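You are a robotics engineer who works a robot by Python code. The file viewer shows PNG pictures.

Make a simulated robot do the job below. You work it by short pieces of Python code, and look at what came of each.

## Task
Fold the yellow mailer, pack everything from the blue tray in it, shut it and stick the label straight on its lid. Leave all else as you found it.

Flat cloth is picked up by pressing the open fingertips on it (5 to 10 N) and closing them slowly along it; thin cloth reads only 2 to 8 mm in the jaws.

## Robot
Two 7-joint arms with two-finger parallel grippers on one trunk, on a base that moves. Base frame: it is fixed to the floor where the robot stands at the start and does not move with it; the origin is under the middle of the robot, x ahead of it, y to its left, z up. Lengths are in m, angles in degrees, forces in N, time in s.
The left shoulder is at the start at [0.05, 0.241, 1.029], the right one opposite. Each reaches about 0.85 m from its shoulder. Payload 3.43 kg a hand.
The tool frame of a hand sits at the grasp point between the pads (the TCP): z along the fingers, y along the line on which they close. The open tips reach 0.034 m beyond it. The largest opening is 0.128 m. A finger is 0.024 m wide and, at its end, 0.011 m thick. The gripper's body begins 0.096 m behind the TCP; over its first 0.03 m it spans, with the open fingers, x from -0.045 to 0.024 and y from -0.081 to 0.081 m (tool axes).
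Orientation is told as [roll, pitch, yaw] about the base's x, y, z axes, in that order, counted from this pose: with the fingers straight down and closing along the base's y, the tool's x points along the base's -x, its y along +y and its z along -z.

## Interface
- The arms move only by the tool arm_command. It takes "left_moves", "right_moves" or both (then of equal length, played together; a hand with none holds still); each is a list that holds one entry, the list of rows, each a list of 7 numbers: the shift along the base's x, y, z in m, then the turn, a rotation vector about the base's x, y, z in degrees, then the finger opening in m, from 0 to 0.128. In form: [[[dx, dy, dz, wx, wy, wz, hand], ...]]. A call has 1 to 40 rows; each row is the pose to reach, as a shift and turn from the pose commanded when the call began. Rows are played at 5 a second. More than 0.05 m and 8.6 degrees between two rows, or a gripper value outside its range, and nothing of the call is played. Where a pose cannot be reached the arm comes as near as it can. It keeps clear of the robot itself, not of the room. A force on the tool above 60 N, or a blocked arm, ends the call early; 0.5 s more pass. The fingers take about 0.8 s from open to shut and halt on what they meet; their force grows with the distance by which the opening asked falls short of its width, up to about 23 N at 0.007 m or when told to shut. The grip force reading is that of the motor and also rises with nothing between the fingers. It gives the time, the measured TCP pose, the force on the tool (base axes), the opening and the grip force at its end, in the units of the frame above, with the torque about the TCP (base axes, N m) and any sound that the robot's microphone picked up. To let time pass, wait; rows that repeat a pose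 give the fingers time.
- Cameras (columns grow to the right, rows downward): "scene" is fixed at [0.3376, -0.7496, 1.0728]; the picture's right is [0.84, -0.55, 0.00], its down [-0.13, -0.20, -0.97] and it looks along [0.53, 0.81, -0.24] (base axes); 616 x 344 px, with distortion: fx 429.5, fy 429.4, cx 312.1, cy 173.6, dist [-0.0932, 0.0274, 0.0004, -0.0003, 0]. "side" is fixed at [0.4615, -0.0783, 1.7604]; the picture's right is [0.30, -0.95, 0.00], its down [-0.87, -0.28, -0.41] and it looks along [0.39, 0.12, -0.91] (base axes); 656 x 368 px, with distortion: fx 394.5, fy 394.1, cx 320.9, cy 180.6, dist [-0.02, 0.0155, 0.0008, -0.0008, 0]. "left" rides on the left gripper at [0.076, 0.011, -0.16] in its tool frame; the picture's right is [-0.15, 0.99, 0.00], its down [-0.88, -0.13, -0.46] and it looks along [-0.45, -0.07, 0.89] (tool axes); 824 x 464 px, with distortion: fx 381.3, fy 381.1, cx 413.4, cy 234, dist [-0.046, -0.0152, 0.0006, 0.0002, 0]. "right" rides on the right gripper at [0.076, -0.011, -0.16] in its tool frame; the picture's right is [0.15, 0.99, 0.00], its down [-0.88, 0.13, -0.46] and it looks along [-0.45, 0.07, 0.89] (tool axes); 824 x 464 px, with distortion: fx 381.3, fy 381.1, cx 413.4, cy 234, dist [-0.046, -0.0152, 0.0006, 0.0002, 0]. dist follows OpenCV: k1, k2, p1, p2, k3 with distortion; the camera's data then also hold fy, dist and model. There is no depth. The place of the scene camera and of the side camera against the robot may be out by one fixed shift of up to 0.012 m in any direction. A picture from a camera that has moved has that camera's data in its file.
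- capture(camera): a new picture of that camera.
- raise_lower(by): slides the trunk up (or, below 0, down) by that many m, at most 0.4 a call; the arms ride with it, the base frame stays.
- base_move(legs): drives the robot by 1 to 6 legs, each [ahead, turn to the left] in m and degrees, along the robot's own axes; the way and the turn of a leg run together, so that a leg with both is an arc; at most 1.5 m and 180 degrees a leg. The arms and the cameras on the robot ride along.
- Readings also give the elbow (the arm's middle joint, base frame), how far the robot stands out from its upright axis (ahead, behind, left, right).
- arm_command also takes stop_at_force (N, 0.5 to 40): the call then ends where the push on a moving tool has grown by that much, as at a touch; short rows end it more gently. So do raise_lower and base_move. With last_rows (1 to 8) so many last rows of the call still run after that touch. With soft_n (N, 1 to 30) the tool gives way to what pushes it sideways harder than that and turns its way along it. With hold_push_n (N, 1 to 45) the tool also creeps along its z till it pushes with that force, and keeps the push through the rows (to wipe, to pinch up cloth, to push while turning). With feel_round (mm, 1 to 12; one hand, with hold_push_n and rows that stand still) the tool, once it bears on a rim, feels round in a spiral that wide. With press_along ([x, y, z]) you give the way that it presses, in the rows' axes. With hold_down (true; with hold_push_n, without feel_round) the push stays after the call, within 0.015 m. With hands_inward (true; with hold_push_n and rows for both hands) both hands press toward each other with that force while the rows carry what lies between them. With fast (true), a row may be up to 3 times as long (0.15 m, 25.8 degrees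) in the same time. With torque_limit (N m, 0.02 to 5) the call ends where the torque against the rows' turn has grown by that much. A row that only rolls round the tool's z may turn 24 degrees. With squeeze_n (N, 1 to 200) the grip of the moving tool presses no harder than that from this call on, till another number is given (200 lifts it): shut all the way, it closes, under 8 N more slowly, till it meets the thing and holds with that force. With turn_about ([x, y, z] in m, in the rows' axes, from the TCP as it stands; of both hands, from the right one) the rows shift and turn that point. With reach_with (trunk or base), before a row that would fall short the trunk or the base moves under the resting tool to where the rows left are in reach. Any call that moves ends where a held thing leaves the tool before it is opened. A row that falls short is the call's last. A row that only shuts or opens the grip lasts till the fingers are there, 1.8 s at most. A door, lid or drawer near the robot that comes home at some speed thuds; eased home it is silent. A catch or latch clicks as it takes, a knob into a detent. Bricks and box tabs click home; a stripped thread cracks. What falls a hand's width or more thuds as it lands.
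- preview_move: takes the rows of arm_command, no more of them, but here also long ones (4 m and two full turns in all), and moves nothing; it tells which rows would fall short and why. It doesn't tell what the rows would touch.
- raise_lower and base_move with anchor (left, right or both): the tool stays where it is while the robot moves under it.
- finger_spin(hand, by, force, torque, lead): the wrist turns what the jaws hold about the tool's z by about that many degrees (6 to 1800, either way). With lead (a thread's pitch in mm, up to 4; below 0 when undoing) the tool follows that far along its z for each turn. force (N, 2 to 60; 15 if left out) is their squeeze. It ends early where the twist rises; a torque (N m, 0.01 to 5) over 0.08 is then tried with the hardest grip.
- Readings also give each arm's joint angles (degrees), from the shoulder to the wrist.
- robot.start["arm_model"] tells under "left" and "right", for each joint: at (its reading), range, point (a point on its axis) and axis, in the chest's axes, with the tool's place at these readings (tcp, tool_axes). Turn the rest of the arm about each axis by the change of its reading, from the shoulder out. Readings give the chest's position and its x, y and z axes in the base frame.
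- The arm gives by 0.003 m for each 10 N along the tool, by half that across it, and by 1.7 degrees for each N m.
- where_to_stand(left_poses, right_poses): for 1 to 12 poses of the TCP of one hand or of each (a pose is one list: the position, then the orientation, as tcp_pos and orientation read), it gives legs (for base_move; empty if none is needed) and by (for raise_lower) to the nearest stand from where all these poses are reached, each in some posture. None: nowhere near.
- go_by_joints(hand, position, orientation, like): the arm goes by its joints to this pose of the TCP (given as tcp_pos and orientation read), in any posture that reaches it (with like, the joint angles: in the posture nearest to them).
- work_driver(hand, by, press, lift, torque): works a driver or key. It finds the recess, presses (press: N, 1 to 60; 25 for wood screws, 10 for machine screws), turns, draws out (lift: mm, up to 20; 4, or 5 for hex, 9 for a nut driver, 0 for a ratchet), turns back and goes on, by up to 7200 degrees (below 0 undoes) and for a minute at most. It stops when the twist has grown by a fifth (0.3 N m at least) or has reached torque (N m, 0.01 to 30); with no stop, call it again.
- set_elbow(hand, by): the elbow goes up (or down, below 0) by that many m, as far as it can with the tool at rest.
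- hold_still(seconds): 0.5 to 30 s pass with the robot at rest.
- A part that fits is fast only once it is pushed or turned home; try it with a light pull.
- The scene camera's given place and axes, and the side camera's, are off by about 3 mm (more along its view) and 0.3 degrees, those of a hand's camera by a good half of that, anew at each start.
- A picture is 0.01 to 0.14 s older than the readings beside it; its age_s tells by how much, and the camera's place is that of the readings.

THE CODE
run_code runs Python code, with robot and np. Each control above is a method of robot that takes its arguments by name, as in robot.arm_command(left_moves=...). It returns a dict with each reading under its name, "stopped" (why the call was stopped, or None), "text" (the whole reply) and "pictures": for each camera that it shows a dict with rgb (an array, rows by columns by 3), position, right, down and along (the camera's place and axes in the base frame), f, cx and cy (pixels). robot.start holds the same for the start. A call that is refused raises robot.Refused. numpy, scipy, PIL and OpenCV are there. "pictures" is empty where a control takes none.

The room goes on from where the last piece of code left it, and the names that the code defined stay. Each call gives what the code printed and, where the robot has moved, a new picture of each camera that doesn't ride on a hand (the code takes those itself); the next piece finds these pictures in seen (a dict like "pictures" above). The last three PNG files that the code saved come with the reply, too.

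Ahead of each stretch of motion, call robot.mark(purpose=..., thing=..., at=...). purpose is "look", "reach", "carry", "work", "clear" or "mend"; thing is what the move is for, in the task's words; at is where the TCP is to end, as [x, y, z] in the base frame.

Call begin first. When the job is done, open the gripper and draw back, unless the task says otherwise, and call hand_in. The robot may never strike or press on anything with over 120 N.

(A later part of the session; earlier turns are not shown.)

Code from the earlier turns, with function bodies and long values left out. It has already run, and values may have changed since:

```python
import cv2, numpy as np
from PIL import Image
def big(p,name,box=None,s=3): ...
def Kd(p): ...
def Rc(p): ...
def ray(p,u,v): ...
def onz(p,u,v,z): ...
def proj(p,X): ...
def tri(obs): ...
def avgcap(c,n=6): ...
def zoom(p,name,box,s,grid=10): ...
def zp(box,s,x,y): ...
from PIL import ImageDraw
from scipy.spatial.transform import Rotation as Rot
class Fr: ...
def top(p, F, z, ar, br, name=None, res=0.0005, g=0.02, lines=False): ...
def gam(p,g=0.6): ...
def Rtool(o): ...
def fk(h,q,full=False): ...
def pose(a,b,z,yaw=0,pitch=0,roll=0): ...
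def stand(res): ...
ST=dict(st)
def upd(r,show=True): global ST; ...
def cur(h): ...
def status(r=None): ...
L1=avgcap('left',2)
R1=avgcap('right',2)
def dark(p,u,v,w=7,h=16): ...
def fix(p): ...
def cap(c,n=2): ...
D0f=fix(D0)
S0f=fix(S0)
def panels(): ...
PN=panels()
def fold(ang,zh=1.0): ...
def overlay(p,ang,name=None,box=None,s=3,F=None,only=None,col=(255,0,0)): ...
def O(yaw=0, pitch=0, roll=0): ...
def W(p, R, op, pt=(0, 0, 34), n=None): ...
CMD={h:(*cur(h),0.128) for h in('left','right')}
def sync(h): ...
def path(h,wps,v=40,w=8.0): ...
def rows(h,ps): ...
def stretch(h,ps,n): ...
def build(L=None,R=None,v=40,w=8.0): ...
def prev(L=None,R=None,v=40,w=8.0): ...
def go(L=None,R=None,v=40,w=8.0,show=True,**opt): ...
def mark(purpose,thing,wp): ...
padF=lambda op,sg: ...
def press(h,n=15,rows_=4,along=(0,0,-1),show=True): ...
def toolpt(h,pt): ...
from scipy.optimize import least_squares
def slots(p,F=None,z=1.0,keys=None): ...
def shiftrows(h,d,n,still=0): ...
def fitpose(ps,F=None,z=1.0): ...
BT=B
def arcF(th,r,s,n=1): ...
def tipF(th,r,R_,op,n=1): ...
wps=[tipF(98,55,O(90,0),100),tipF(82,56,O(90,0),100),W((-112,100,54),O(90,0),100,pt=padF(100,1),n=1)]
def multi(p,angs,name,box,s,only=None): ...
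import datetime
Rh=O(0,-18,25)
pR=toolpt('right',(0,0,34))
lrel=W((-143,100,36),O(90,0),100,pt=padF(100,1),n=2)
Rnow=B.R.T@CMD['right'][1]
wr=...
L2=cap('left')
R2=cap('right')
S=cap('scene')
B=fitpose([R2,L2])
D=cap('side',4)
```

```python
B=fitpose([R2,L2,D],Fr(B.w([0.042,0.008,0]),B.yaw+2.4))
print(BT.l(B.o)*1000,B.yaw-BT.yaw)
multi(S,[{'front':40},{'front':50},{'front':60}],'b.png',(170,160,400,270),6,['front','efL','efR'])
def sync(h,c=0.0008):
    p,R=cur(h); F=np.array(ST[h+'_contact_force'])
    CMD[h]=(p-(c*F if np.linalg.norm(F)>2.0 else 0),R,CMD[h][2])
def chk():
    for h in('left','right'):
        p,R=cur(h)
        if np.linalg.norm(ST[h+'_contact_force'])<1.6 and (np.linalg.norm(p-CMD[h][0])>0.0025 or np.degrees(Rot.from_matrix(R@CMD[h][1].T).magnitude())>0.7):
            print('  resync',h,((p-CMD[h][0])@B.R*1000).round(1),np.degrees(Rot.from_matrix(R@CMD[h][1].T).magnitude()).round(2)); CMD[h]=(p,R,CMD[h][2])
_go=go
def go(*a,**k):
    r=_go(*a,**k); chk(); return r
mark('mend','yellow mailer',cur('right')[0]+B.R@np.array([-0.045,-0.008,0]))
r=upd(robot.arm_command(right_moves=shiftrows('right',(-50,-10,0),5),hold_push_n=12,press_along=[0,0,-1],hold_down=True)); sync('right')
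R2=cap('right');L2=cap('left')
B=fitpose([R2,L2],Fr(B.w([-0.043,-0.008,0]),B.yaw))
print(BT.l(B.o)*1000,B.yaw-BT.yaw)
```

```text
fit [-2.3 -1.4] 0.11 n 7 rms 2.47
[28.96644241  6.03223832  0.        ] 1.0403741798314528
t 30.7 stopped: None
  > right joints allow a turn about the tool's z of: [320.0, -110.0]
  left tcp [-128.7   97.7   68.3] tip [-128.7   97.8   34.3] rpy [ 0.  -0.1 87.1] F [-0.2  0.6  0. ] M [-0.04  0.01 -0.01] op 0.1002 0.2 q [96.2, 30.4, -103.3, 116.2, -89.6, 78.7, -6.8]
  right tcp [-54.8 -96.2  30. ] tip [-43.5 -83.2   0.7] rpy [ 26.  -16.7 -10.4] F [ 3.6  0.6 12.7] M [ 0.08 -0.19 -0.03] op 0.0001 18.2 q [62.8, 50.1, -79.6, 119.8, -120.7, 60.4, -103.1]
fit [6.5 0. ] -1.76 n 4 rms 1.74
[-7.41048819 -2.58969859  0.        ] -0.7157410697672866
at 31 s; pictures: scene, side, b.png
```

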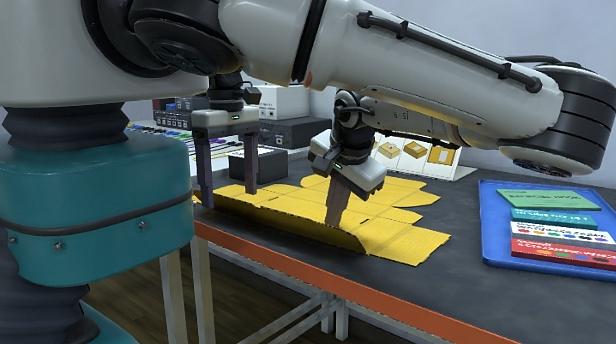

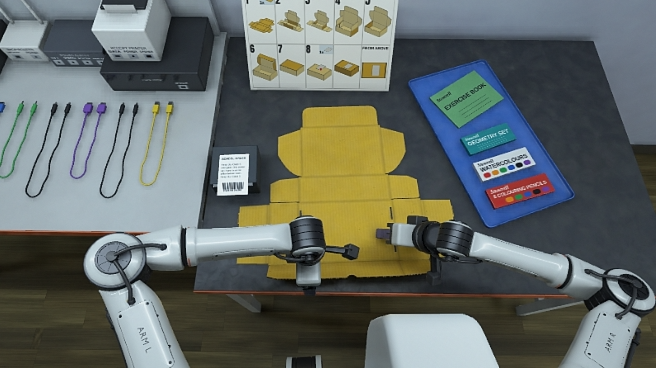

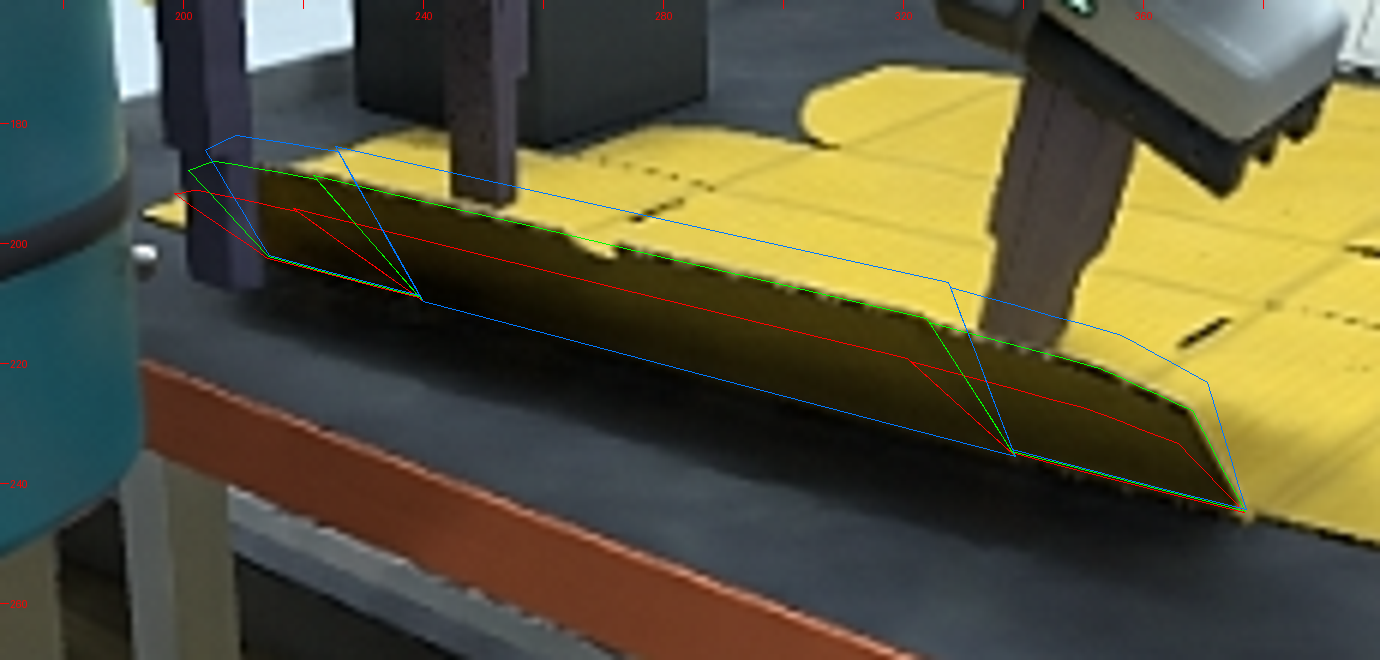

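```python
def yellow(p):
    a=p['rgb'].astype(np.float32); return ((a[...,0]+a[...,1])/2-a[...,2])/(a.sum(2)/3+25)
def edgefit(ps,ang,keys,F=None,free=(),pose=True,rng=(5,3,2),verbose=True):
    F=F or B; ang=dict(ang); Ys=[yellow(p) for p in ps]
    def pts(x):
        an=dict(ang); an.update({k:x[3+i] for i,k in enumerate(free)})
        Fx=Fr(F.w([x[0]/1000,x[1]/1000,0]),F.yaw+x[2]); o=[];o2=[]
        for k,poly in fold(an)[0].items():
            if k not in keys: continue
            for i in range(len(poly)):
                a,b=poly[i],poly[(i+1)%len(poly)]; n=max(1,int(round(np.linalg.norm(np.subtract(PN[k][2][i],PN[k][2][(i+1)%len(poly)]))/8)))
                for t in (np.arange(n)+.5)/n: q=a+(b-a)*t; o.append(q); o2.append(q+(b-a)*0.01)
        return Fx.w(np.array(o)/1000),Fx.w(np.array(o2)/1000),Fx,an
    x=np.array([0,0,0.]+[ang[k] for k in free],float)
    for rg in rng:
        X,X2,_,_=pts(x); obs=[]
        for p,Y in zip(ps,Ys):
            uv=proj(p,X); t=proj(p,X2)-uv; t/=np.linalg.norm(t,axis=1)[:,None]+1e-12; nn=np.stack([-t[:,1],t[:,0]],1)
            s=np.arange(-rg-1.5,rg+1.51,.25); G=(uv[:,None,:]+s[None,:,None]*nn[:,None,:]).astype(np.float32)
            pr=cv2.remap(Y,G[...,0],G[...,1],cv2.INTER_LINEAR,borderValue=0.3)
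            lo=np.minimum(pr[:,0],pr[:,-1]);hi=np.maximum(pr[:,0],pr[:,-1]); ok=(hi>0.55)&(lo<0.05)&(uv>0).all(1)
            fr=np.clip((pr-lo[:,None])/(hi-lo+1e-6)[:,None],0,1).mean(1); sg=np.where(pr[:,-1]>pr[:,0],1,-1)
            off=sg*(0.5-fr)*(s[-1]-s[0]+.25)
            obs.append((p,np.where(ok)[0],(uv+off[:,None]*nn)[ok],nn[ok]))
        def f(x):
            X=pts(x)[0]; return np.concatenate([((proj(p,X[i])-q)*n_).sum(1) for p,i,q,n_ in obs]+[x[:3]*(0.001 if pose else 100)])
        sol=least_squares(f,x,loss='cauchy',f_scale=0.5); x=sol.x
    _,_,Fx,an=pts(x)
    if verbose: print('edgefit',x.round(1),'n',[len(o[1]) for o in obs],'med',np.median(np.abs(sol.fun)).round(2),'| in BT',(BT.l(Fx.o)*1000).round(1),round(Fx.yaw-BT.yaw,2))
    return Fx,an
allk=list(PN)
edgefit([D0f],{},allk,BT); edgefit([S0f],{},allk,BT); edgefit([L1],{},allk,BT); edgefit([R1],{},allk,BT)
flatk=[k for k in PN if k not in('front','efL','efR','floor')]
D=cap('side',3); B,_=edgefit([D],{'front':50},flatk)
pR=toolpt('right',(0,0,34)); Rnow=B.R.T@CMD['right'][1]; print(pR)
wr=[W(pR+[0,0,20],Rnow,0,n=2),W((48,-65,22),Rh,0,n=2),W((48,-65,11),Rh,0,n=1)]
mark('work','yellow mailer',wr[-1])
r=go(R=wr)
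```

```text
edgefit [ 0.7 -0.9 -0.1] n [231] med 0.39 | in BT [ 0.7 -0.9  0. ] -0.08
edgefit [10.5  0.7  1.2] n [176] med 0.49 | in BT [10.5  0.7  0. ] 1.19
edgefit [ 0.8 -1.5 -0. ] n [140] med 0.38 | in BT [ 0.8 -1.5  0. ] -0.03
edgefit [-0.5  0.1 -0.3] n [126] med 0.47 | in BT [-0.5  0.1  0. ] -0.29
edgefit [ 6.6  3.8 -0. ] n [182] med 0.33 | in BT [-0.8  1.2  0. ] -0.76
[-11.2 -79.2   0.7]
t 32.0 stopped: None
  > right joints allow a turn about the tool's z of: [330.0, -60.0]
  left tcp [-101.7   98.7   68.3] tip [-101.7   98.8   34.3] rpy [ 0.  -0.2 88.9] F [0.9 0.3 0.3] M [-0.   -0.04  0.  ] op 0.1002 0.1 q [96.2, 30.3, -103.3, 116.2, -89.6, 78.7, -6.8]
  right tcp [ 40.8 -78.   42.6] tip [ 50.5 -64.5  12.9] rpy [ 25.6 -14.7  -7.8] F [0.9 0.6 0.6] M [ 0.02 -0.03  0.01] op 0.0001 17.6 q [67.2, 42.1, -77.5, 104.9, -111.2, 62.2, -112.8]
  resync right [3.3 0.7 2.3] 1.65
at 32 s; pictures: scene, side
```

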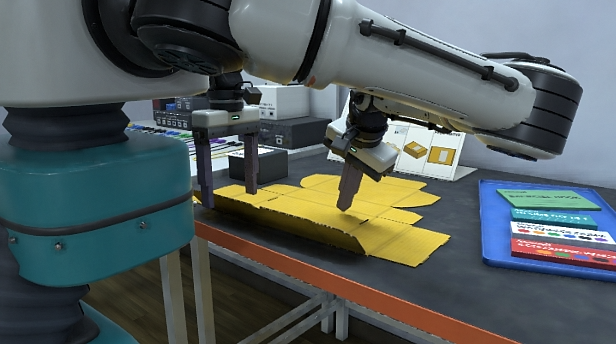

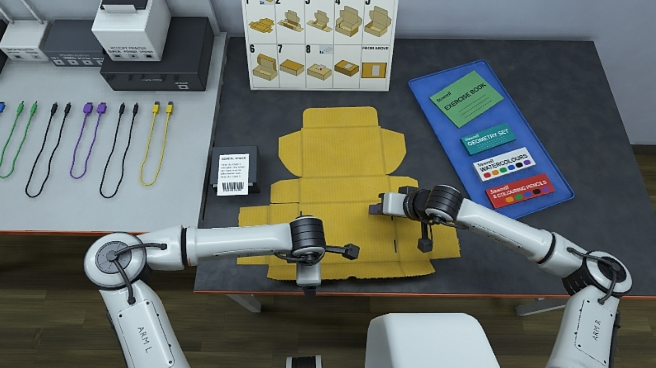

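```python
r=press('right',22,5)
D=cap('side',3); B,_=edgefit([D],{'front':50},flatk)
H=np.array([-81.5,90,-0.5]); R90=O(90,0)
wps=[W((-133,90,40),R90,90,pt=padF(90,1),n=1),W((-118,90,48),R90,80,pt=padF(80,1),n=1)]+[tipF(t,55,R90,70) for t in(70,85,100,115,130,143,156)]
mark('work','yellow mailer front wall',wps[-1])
r=go(L=wps+[wps[-1]]*2)
S=cap('scene');L2=cap('left')
multi(S,[{'front':140},{'front':150},{'front':160}],'a.png',(170,160,400,270),6,['front','efL','efR'])
wps=[tipF(t,55,R90,70) for t in(135,112,90)]+[W((-112,90,54),R90,70,pt=padF(70,1),n=1)]
mark('clear','yellow mailer front wall',wps[-1])
r=go(L=wps)
S=cap('scene');L2=cap('left')
multi(S,[{'front':70},{'front':80},{'front':90},{'front':100}],'b.png',(170,160,400,270),6,['front','efL','efR'])
```

```text
t 33.2 stopped: None
  > right joints allow a turn about the tool's z of: [330.0, -60.0]
  left tcp [-101.6   99.7   69. ] tip [-101.5   99.8   35. ] rpy [-0.1 -0.2 88.9] F [ 0.5 -0.4  0.7] M [-0.01  0.   -0.01] op 0.1002 0.0 q [96.1, 30.4, -103.4, 116.2, -89.7, 78.6, -6.8]
  right tcp [ 38.1 -78.4  30.4] tip [ 48.1 -64.7   0.9] rpy [ 26.  -15.3  -7.8] F [-5.5 -5.6 19.7] M [-0.03  0.19  0.  ] op 0.0001 18.4 q [65.5, 42.1, -78.1, 104.3, -112.9, 60.2, -113.2]
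edgefit [-2.4 -0.7 -0.1] n [177] med 0.32 | in BT [-3.2  0.4  0. ] -0.89
t 35.6 stopped: None
  > left joints allow a turn about the tool's z of: [140.0, -200.0]
  left tcp [ 2.2 90.5 63.3] tip [ 1.8 90.5 29.3] rpy [ 0.6  0.  89.6] F [-3.8 -0.1 12.2] M [-0.04  0.55 -0.03] op 0.0709 2.2 q [93.0, 22.7, -101.3, 90.2, -86.4, 80.1, -24.7]
  right tcp [ 41.1 -77.4  30.4] tip [ 51.2 -63.6   1. ] rpy [ 26.2 -15.6  -7.7] F [-5.3 -4.9 22.9] M [ 0.02  0.18 -0.02] op 0.0001 18.1 q [65.4, 42.1, -78.1, 104.2, -113.0, 59.8, -113.3]
t 37.1 stopped: None
  > left joints allow a turn about the tool's z of: [160.0, -180.0]
  left tcp [-75.9  89.9  87.5] tip [-75.6  89.9  53.5] rpy [-0.5  0.  89.6] F [-0.  -0.7 -0.4] M [-0.03  0.   -0.02] op 0.07 0.0 q [96.4, 28.1, -101.1, 110.6, -87.8, 80.5, -9.6]
  right tcp [ 41.2 -77.3  30.4] tip [ 51.2 -63.5   0.9] rpy [ 26.1 -15.3  -7.6] F [-4.4 -4.9 22.4] M [-0.01  0.16  0.01] op 0.0001 17.8 q [65.0, 42.0, -78.3, 103.9, -113.2, 59.5, -113.5]
at 37 s; pictures: scene, side, a.png, b.png
```

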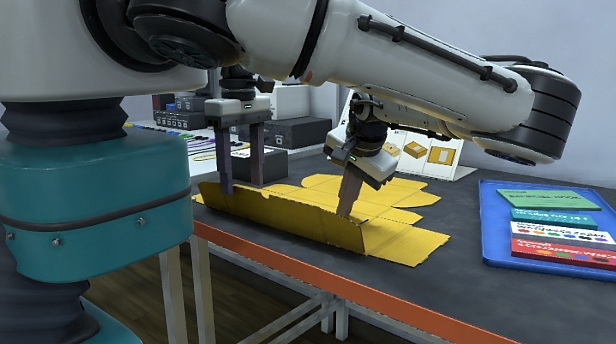

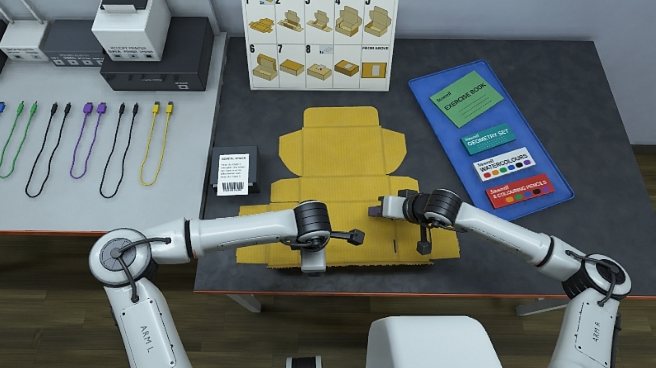

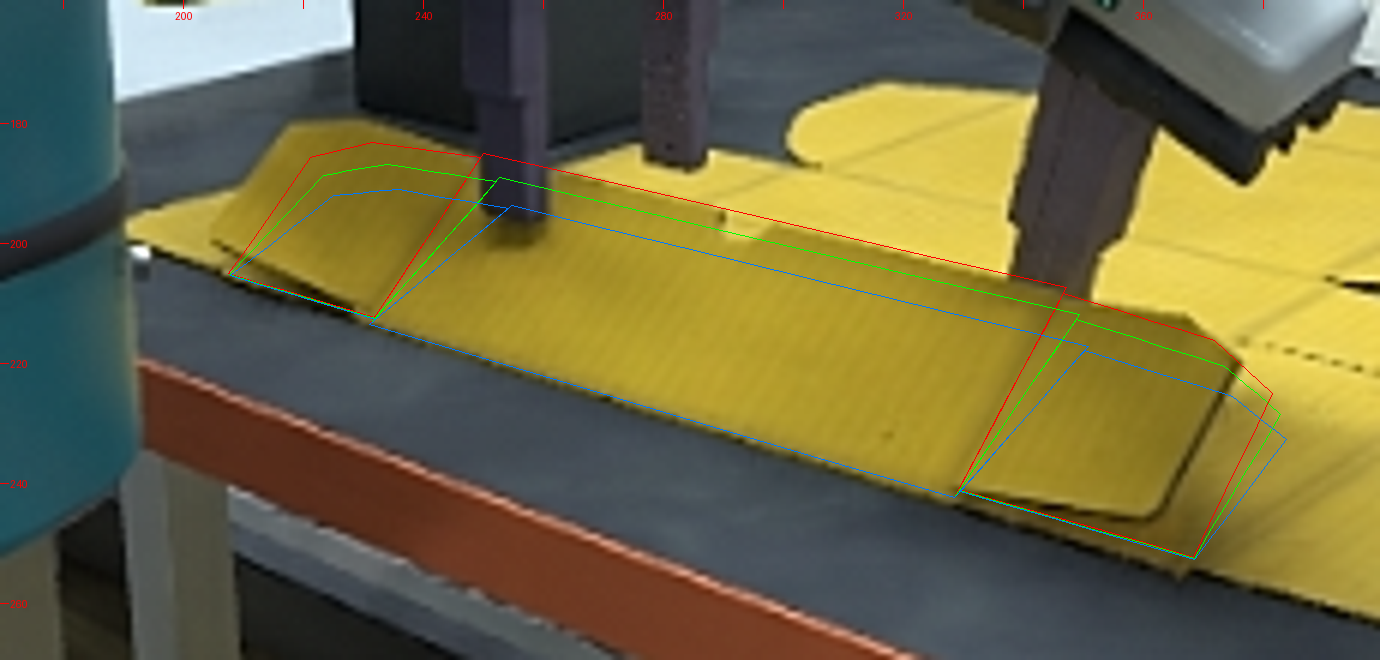

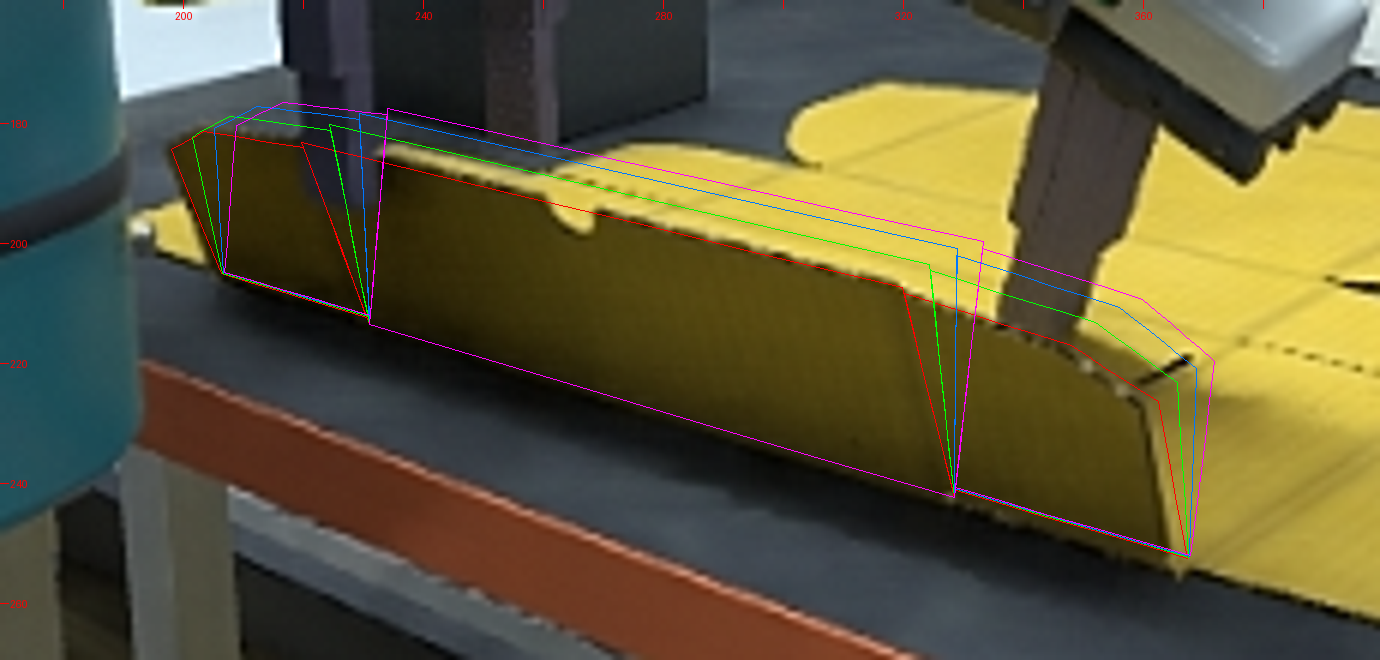

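```python
D=cap('side',3); B,_=edgefit([D],{'front':70},flatk)
def earL(psi,op=5.5,z=32,r=51,ha=-86,n=1):
    t=np.radians(psi); return W((ha+r*np.sin(t),122+r*np.cos(t),z),O(90-psi),op,n=n)
wps=[W((-92,135,48),O(90),40,n=1),W((-91,172,38),O(90),18,n=1),earL(0,n=2)]+[earL(p) for p in np.linspace(0,156,20)[1:]]
back=[earL(p) for p in np.linspace(156,90,9)[1:]]
prev(L=wps+back)
mark('work','yellow mailer left front ear',wps[-1])
r=go(L=wps)
S=cap('scene');L2=cap('left');R2=cap('right')
multi(R2,[{'front':85,'efL':140},{'front':85,'efL':155}],'a.png',(500,0,824,250),4,['front','efL'])
zoom(L2,'b.png',(200,50,650,350),3)
```

```text
edgefit [ 1.3  0.1 -0.4] n [186] med 0.37 | in BT [-1.9  0.6  0. ] -1.31
31 rows: every row is in reach
t 42.4 stopped: stopped in row 23 (left hand): the held thing left the tool; the commanded pose is now the measured one
  > left joints allow a turn about the tool's z of: [0.0, -330.0]
  > stopped in row 23 (left hand): the held thing left the tool; the commanded pose is now the measured one
  left tcp [-63.4  75.3  64.4] tip [-62.7  75.7  30.4] rpy [  1.3   0.1 -65.3] F [0.6 0.3 1. ] M [ 0.06 -0.01  0.03] op 0.0063 1.4 q [94.1, 24.2, -101.9, 105.9, -90.3, 79.6, -165.4]
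  right tcp [ 40.8 -76.1  30.9] tip [ 50.7 -62.2   1.5] rpy [ 26.2 -15.4  -7.1] F [-3.3 -4.9 22.5] M [-0.01  0.14  0.04] op 0.0001 18.0 q [65.3, 42.2, -78.1, 104.2, -112.9, 59.7, -113.4]
at 42 s; pictures: scene, side, a.png, b.png
```

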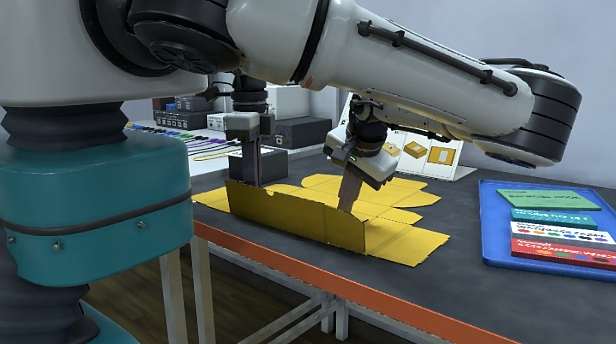

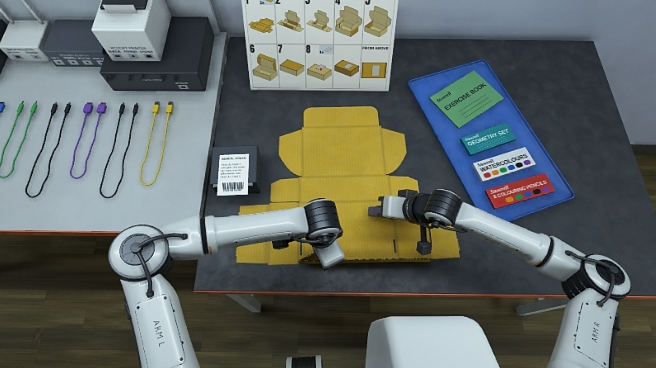

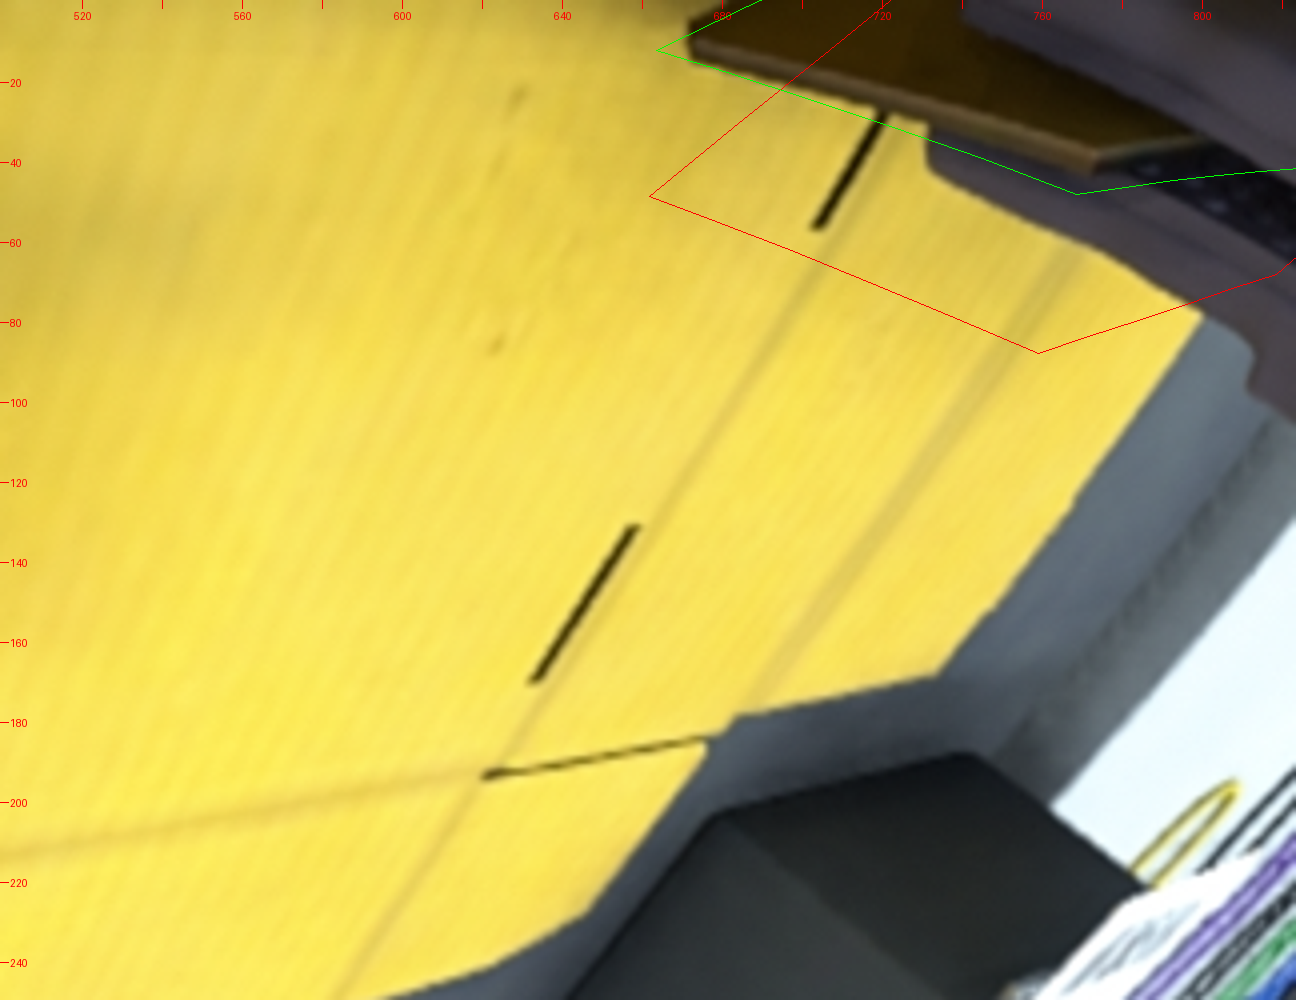

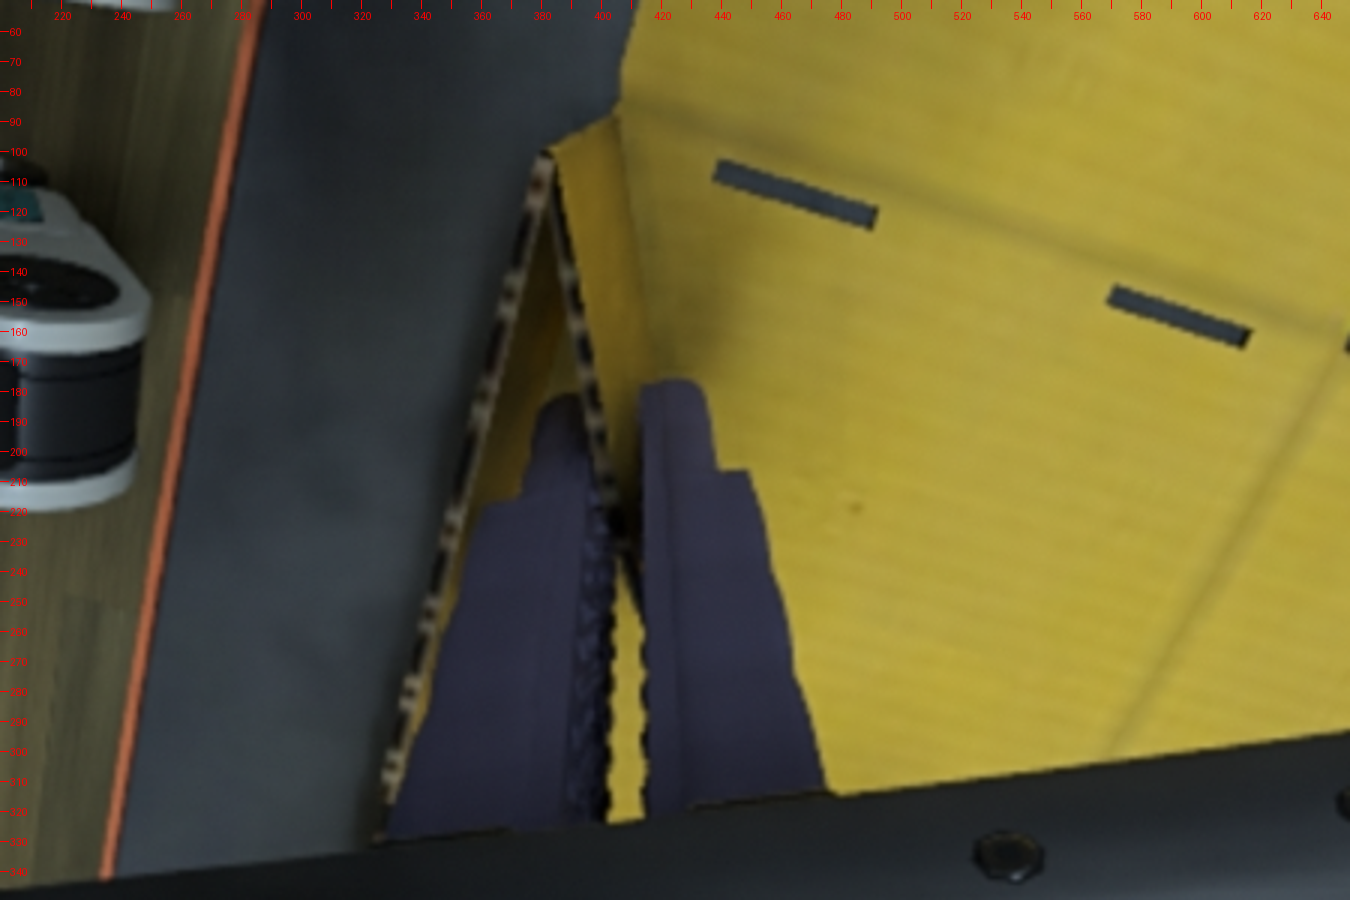

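```python
back=[earL(p,op=o) for p,o in zip(np.linspace(156,92,9)[1:],[6,7,9,11,14,18,22,26])]
RE=O(0,0,-3.5); ptE=padF(100,1)
wps=back+[W((-35,125,85),O(0),45,n=2),W((40,150,75),O(0,0,-2),90,n=2),W((102,206,30),RE,100,pt=ptE,n=2),W((102,206,6),RE,100,pt=ptE,n=1)]
prev(L=wps)
mark('reach','yellow mailer left back ear',wps[-1])
r=go(L=wps)
S=cap('scene');L2=cap('left');R2=cap('right');D=cap('side')
print(toolpt('left',ptE))
multi(R2,[{'front':70,'efL':70},{'front':70,'efL':80}],'a.png',(500,0,824,300),4,['front','efL','ebL'])
overlay(L2,{'front':70,'efL':77},'b.png',(200,0,700,350),3)
```

```text
15 rows: every row is in reach
t 45.9 stopped: None
  > left joints allow a turn about the tool's z of: [30.0, -310.0]
  left tcp [102.4 156.5  44.1] tip [102.4 154.3  10.2] rpy [-3.7  0.  -0. ] F [ 0.1 -0.  -0.2] M [ 0.   -0.02 -0.01] op 0.0999 0.1 q [87.3, 22.3, -98.0, 64.1, -85.4, 78.5, -140.3]
  right tcp [ 40.8 -76.1  30.9] tip [ 50.7 -62.2   1.5] rpy [ 26.2 -15.4  -7.2] F [-4.1 -2.8 22.9] M [0.01 0.19 0.04] op 0.0001 18.2 q [65.1, 42.1, -78.2, 104.1, -113.1, 59.5, -113.4]
[102.4 204.2   6.9]
at 46 s; pictures: scene, side, a.png, b.png
```

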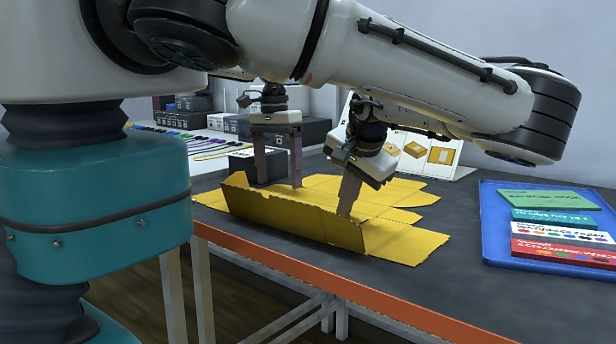

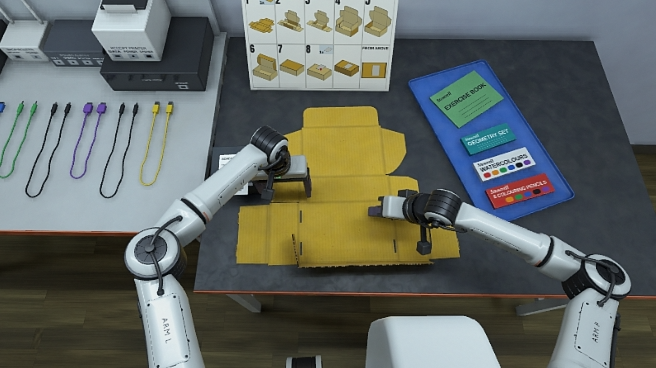

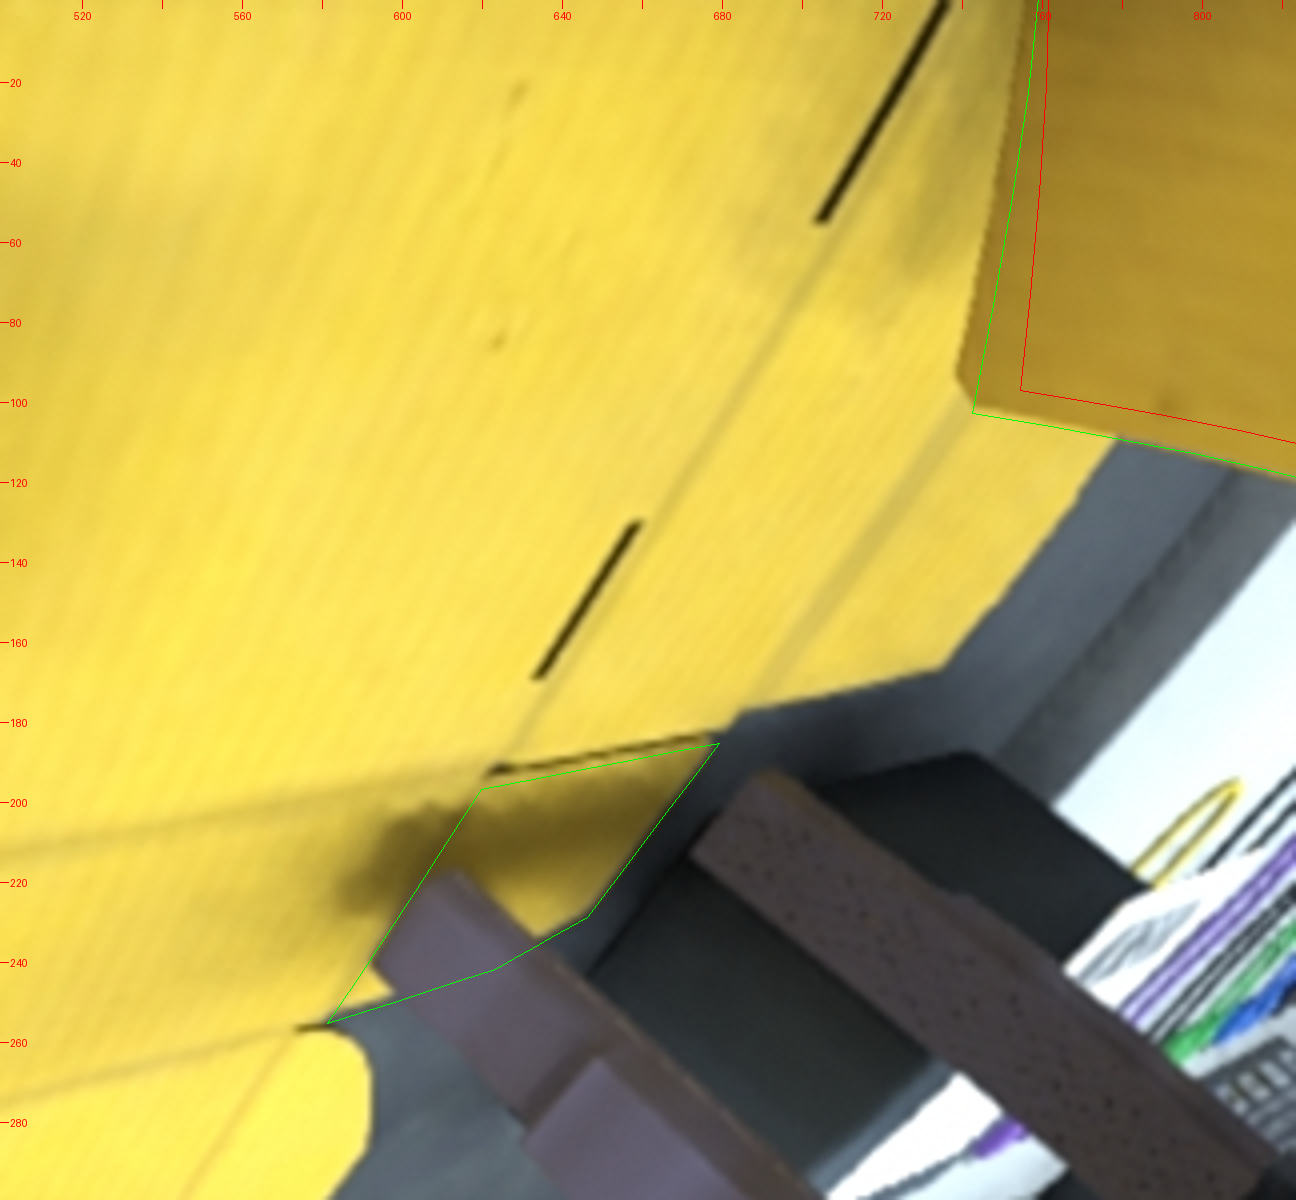

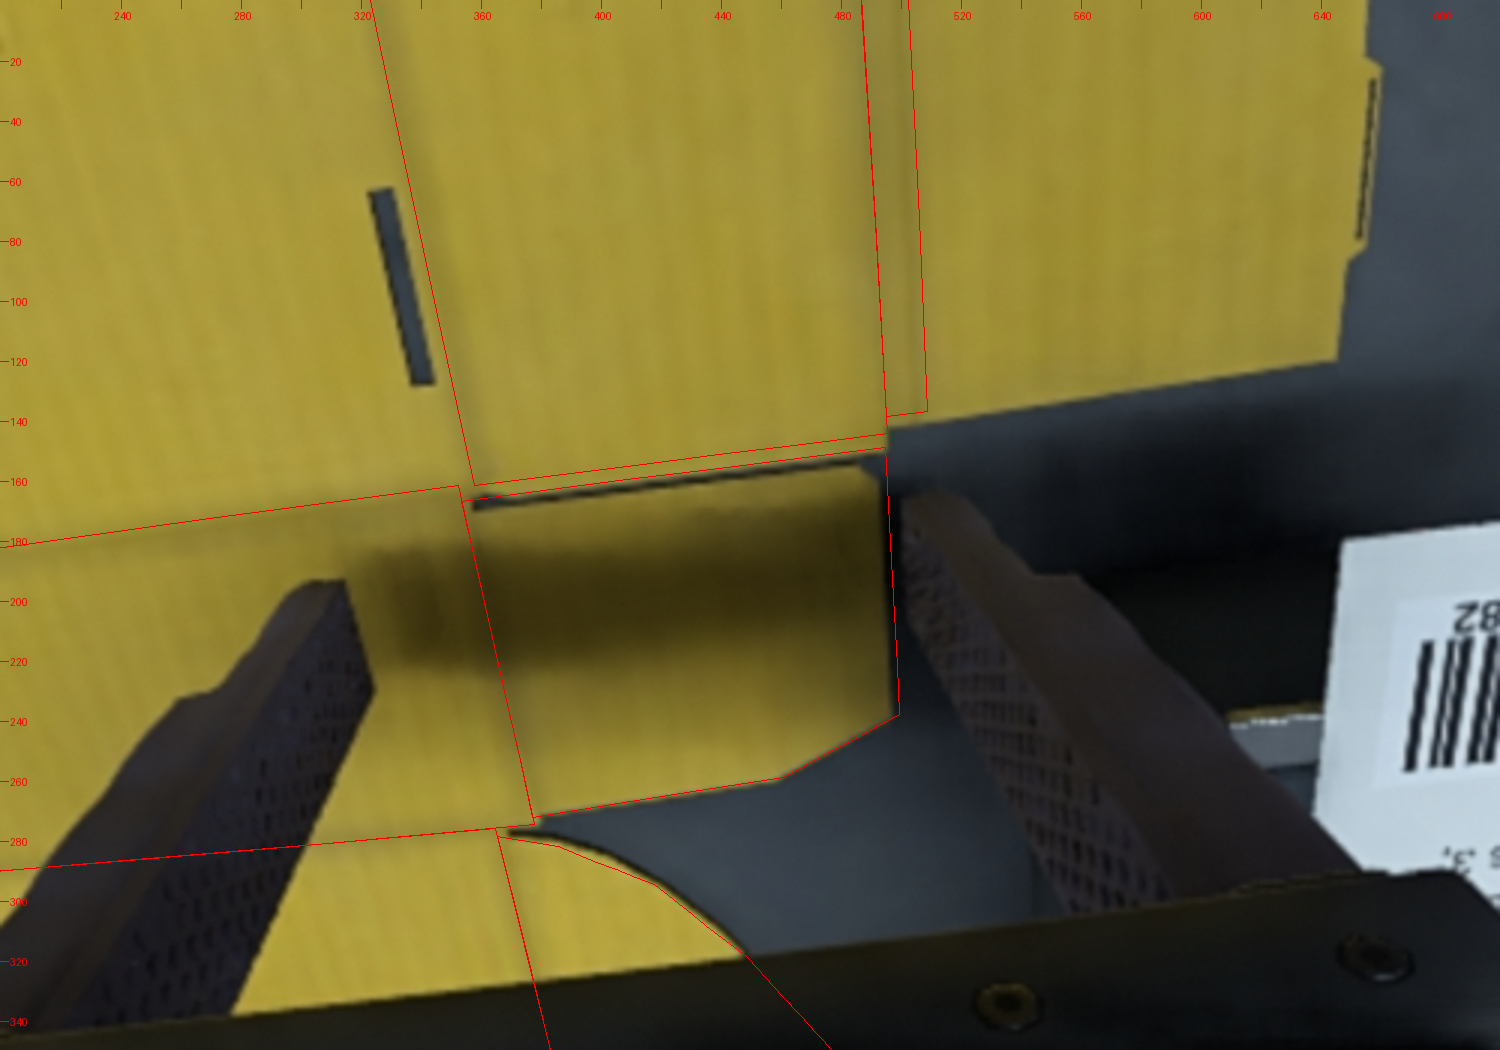

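```python
w=W((104,205.5,-12),RE,100,pt=ptE,n=10)
mark('reach','yellow mailer left back ear',W((104,205,-3),RE,100,pt=ptE))
r=go(L=[w],stop_at_force=2.0)
P1=toolpt('left',ptE); print(P1)
L2=cap('left');R2=cap('right')
zoom(R2,'a.png',(580,160,760,280),7)
```

```text
t 48.0 stopped: stopped in row 8 (left hand): the force on the tool changed by as much as was asked; the commanded pose now lies on the row's line, as far along as the tool got
  > left joints allow a turn about the tool's z of: [30.0, -310.0]
  > stopped in row 8 (left hand): the force on the tool changed by as much as was asked; the commanded pose now lies on the row's line, as far along as the tool got
  left tcp [103.7 157.3  32.5] tip [103.8 155.1  -1.4] rpy [-3.7 -0.1  0.1] F [ 0.3 -0.4  0.4] M [ 0.    0.01 -0.03] op 0.0999 0.1 q [86.1, 22.0, -98.3, 63.3, -86.0, 77.4, -140.7]
  right tcp [ 40.8 -76.1  30.9] tip [ 50.7 -62.2   1.5] rpy [ 26.2 -15.4  -7.1] F [-3.7 -3.7 23.3] M [0.   0.16 0.04] op 0.0001 17.7 q [65.1, 42.1, -78.2, 104.1, -113.1, 59.5, -113.4]
[103.7 205.   -4.7]
at 48 s; pictures: scene, side, a.png
```

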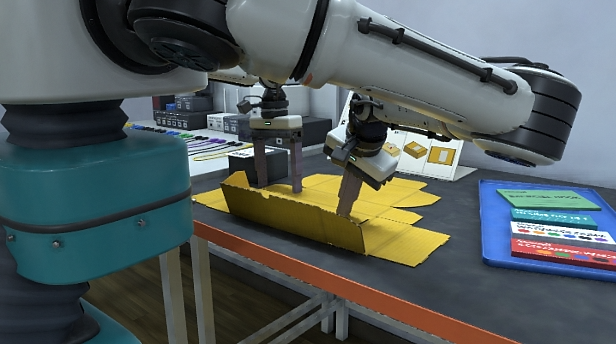

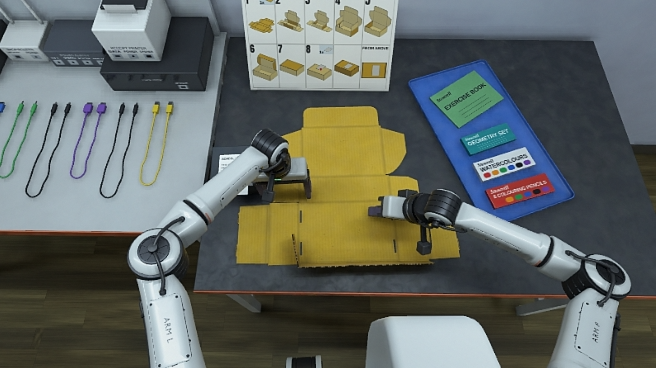

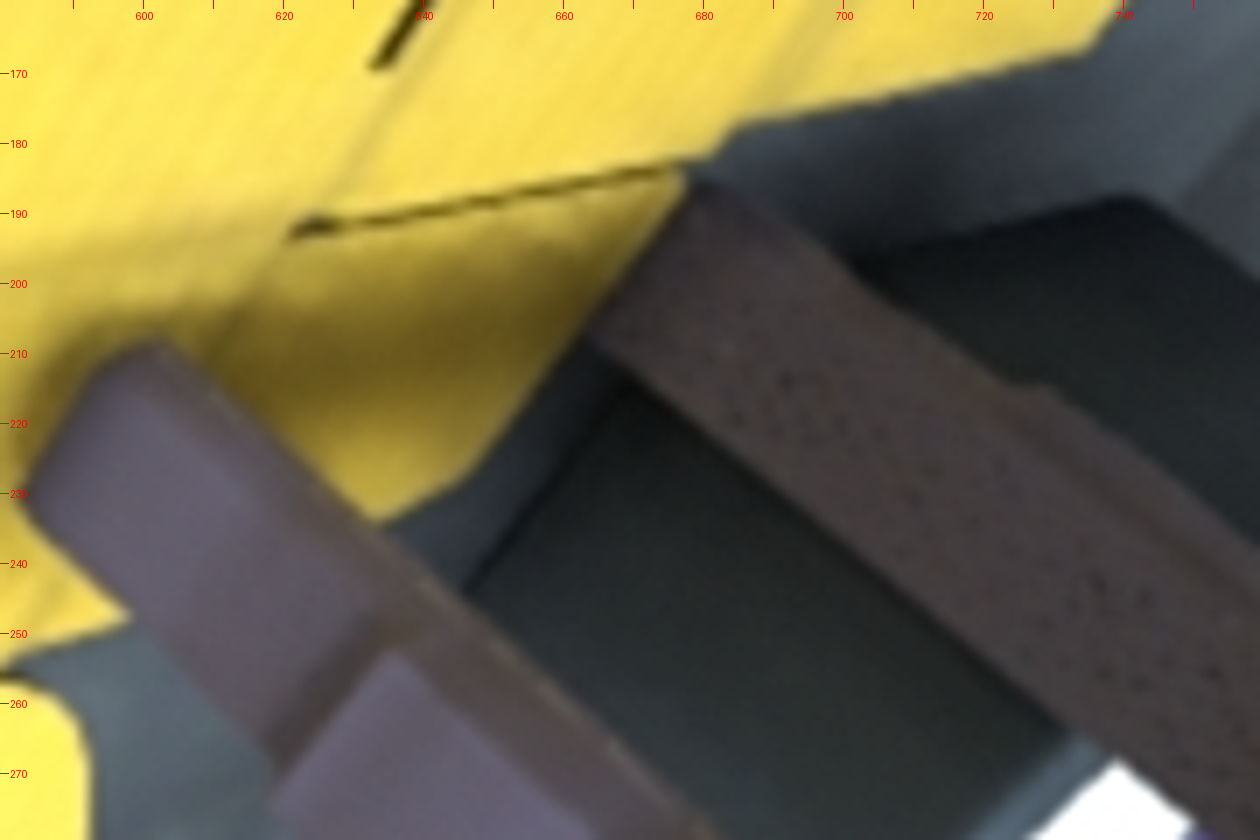

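```python
ZT=-4.7
wps=[W((104,b,ZT-1.2),RE,100,pt=ptE,n=1) for b in(202,197.5,193.5,193.5,193.5)]
mark('work','yellow mailer left back ear',wps[-1])
r=go(L=wps); print(toolpt('left',ptE))
```

```text
t 49.0 stopped: None
  > left joints allow a turn about the tool's z of: [30.0, -310.0]
  left tcp [104.8 153.2  30.4] tip [104.7 151.8  -3.6] rpy [-2.3  0.3  0.1] F [-1.2  8.4  1.5] M [0.47 0.03 0.03] op 0.102 4.4 q [86.1, 19.9, -98.6, 61.4, -86.3, 78.3, -140.4]
  right tcp [ 40.8 -76.   31. ] tip [ 50.8 -62.2   1.6] rpy [ 26.1 -15.5  -7.2] F [-3.6 -3.9 22.3] M [0.   0.16 0.  ] op 0.0001 17.2 q [65.1, 42.1, -78.2, 104.1, -113.2, 59.6, -113.4]
[104.6 201.8  -5.6]
at 49 s; pictures: scene, side
```

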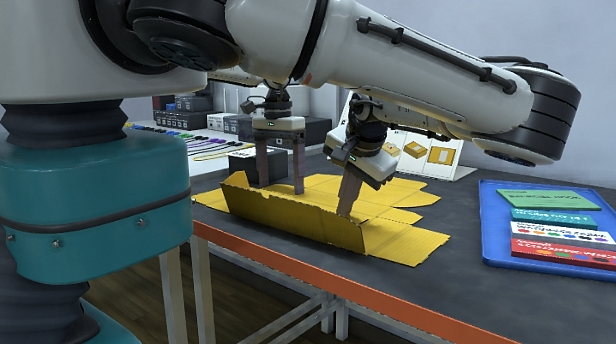

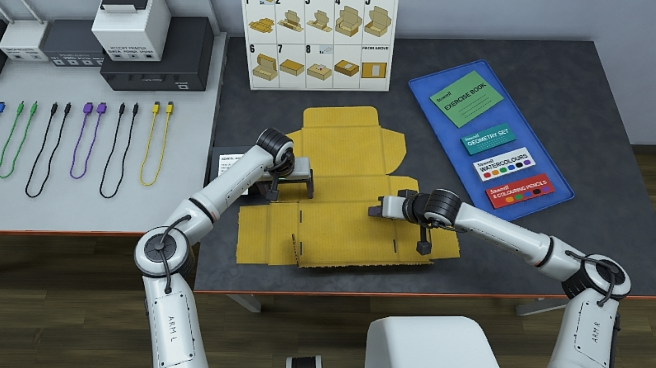

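```python
def earB(th,r,tau,s=1,hb=125.5,a=104,op=100,n=1,hz=-4.5):
    t=np.radians(th); return W((a,s*(hb+r*np.cos(t)),hz+r*np.sin(t)),O(0,0,-s*tau),op,pt=padF(op,s),n=n)
wps=[earB(*x) for x in[(3,68.5,3.5),(9,69.5,5),(18,70.5,8),(29,71,12),(40,71.5,16),(51,72.5,20),(61,73,24)]]
mark('work','yellow mailer left back ear',wps[-1])
r=go(L=wps+[wps[-1]]); print(toolpt('left',ptE))
L2=cap('left');R2=cap('right')
zoom(R2,'a.png',(560,100,800,340),5); zoom(L2,'b.png',(300,80,650,330),4)
```

```text
t 51.4 stopped: None
  > left joints allow a turn about the tool's z of: [20.0, -340.0]
  left tcp [104.2 129.9 110.6] tip [104.  116.   79.6] rpy [-24.1   0.2  -0.3] F [-0.4  0.4 -0.1] M [ 0.    0.   -0.01] op 0.1 0.0 q [86.3, 29.2, -86.5, 66.1, -73.4, 77.0, -147.4]
  right tcp [ 40.9 -76.2  30.9] tip [ 50.9 -62.3   1.5] rpy [ 26.2 -15.4  -7.3] F [-3.5 -4.7 22.6] M [0.01 0.17 0.04] op 0.0001 17.9 q [65.1, 42.1, -78.2, 104.1, -113.2, 59.5, -113.4]
[104.2 161.7  59.1]
at 51 s; pictures: scene, side, a.png, b.png
```

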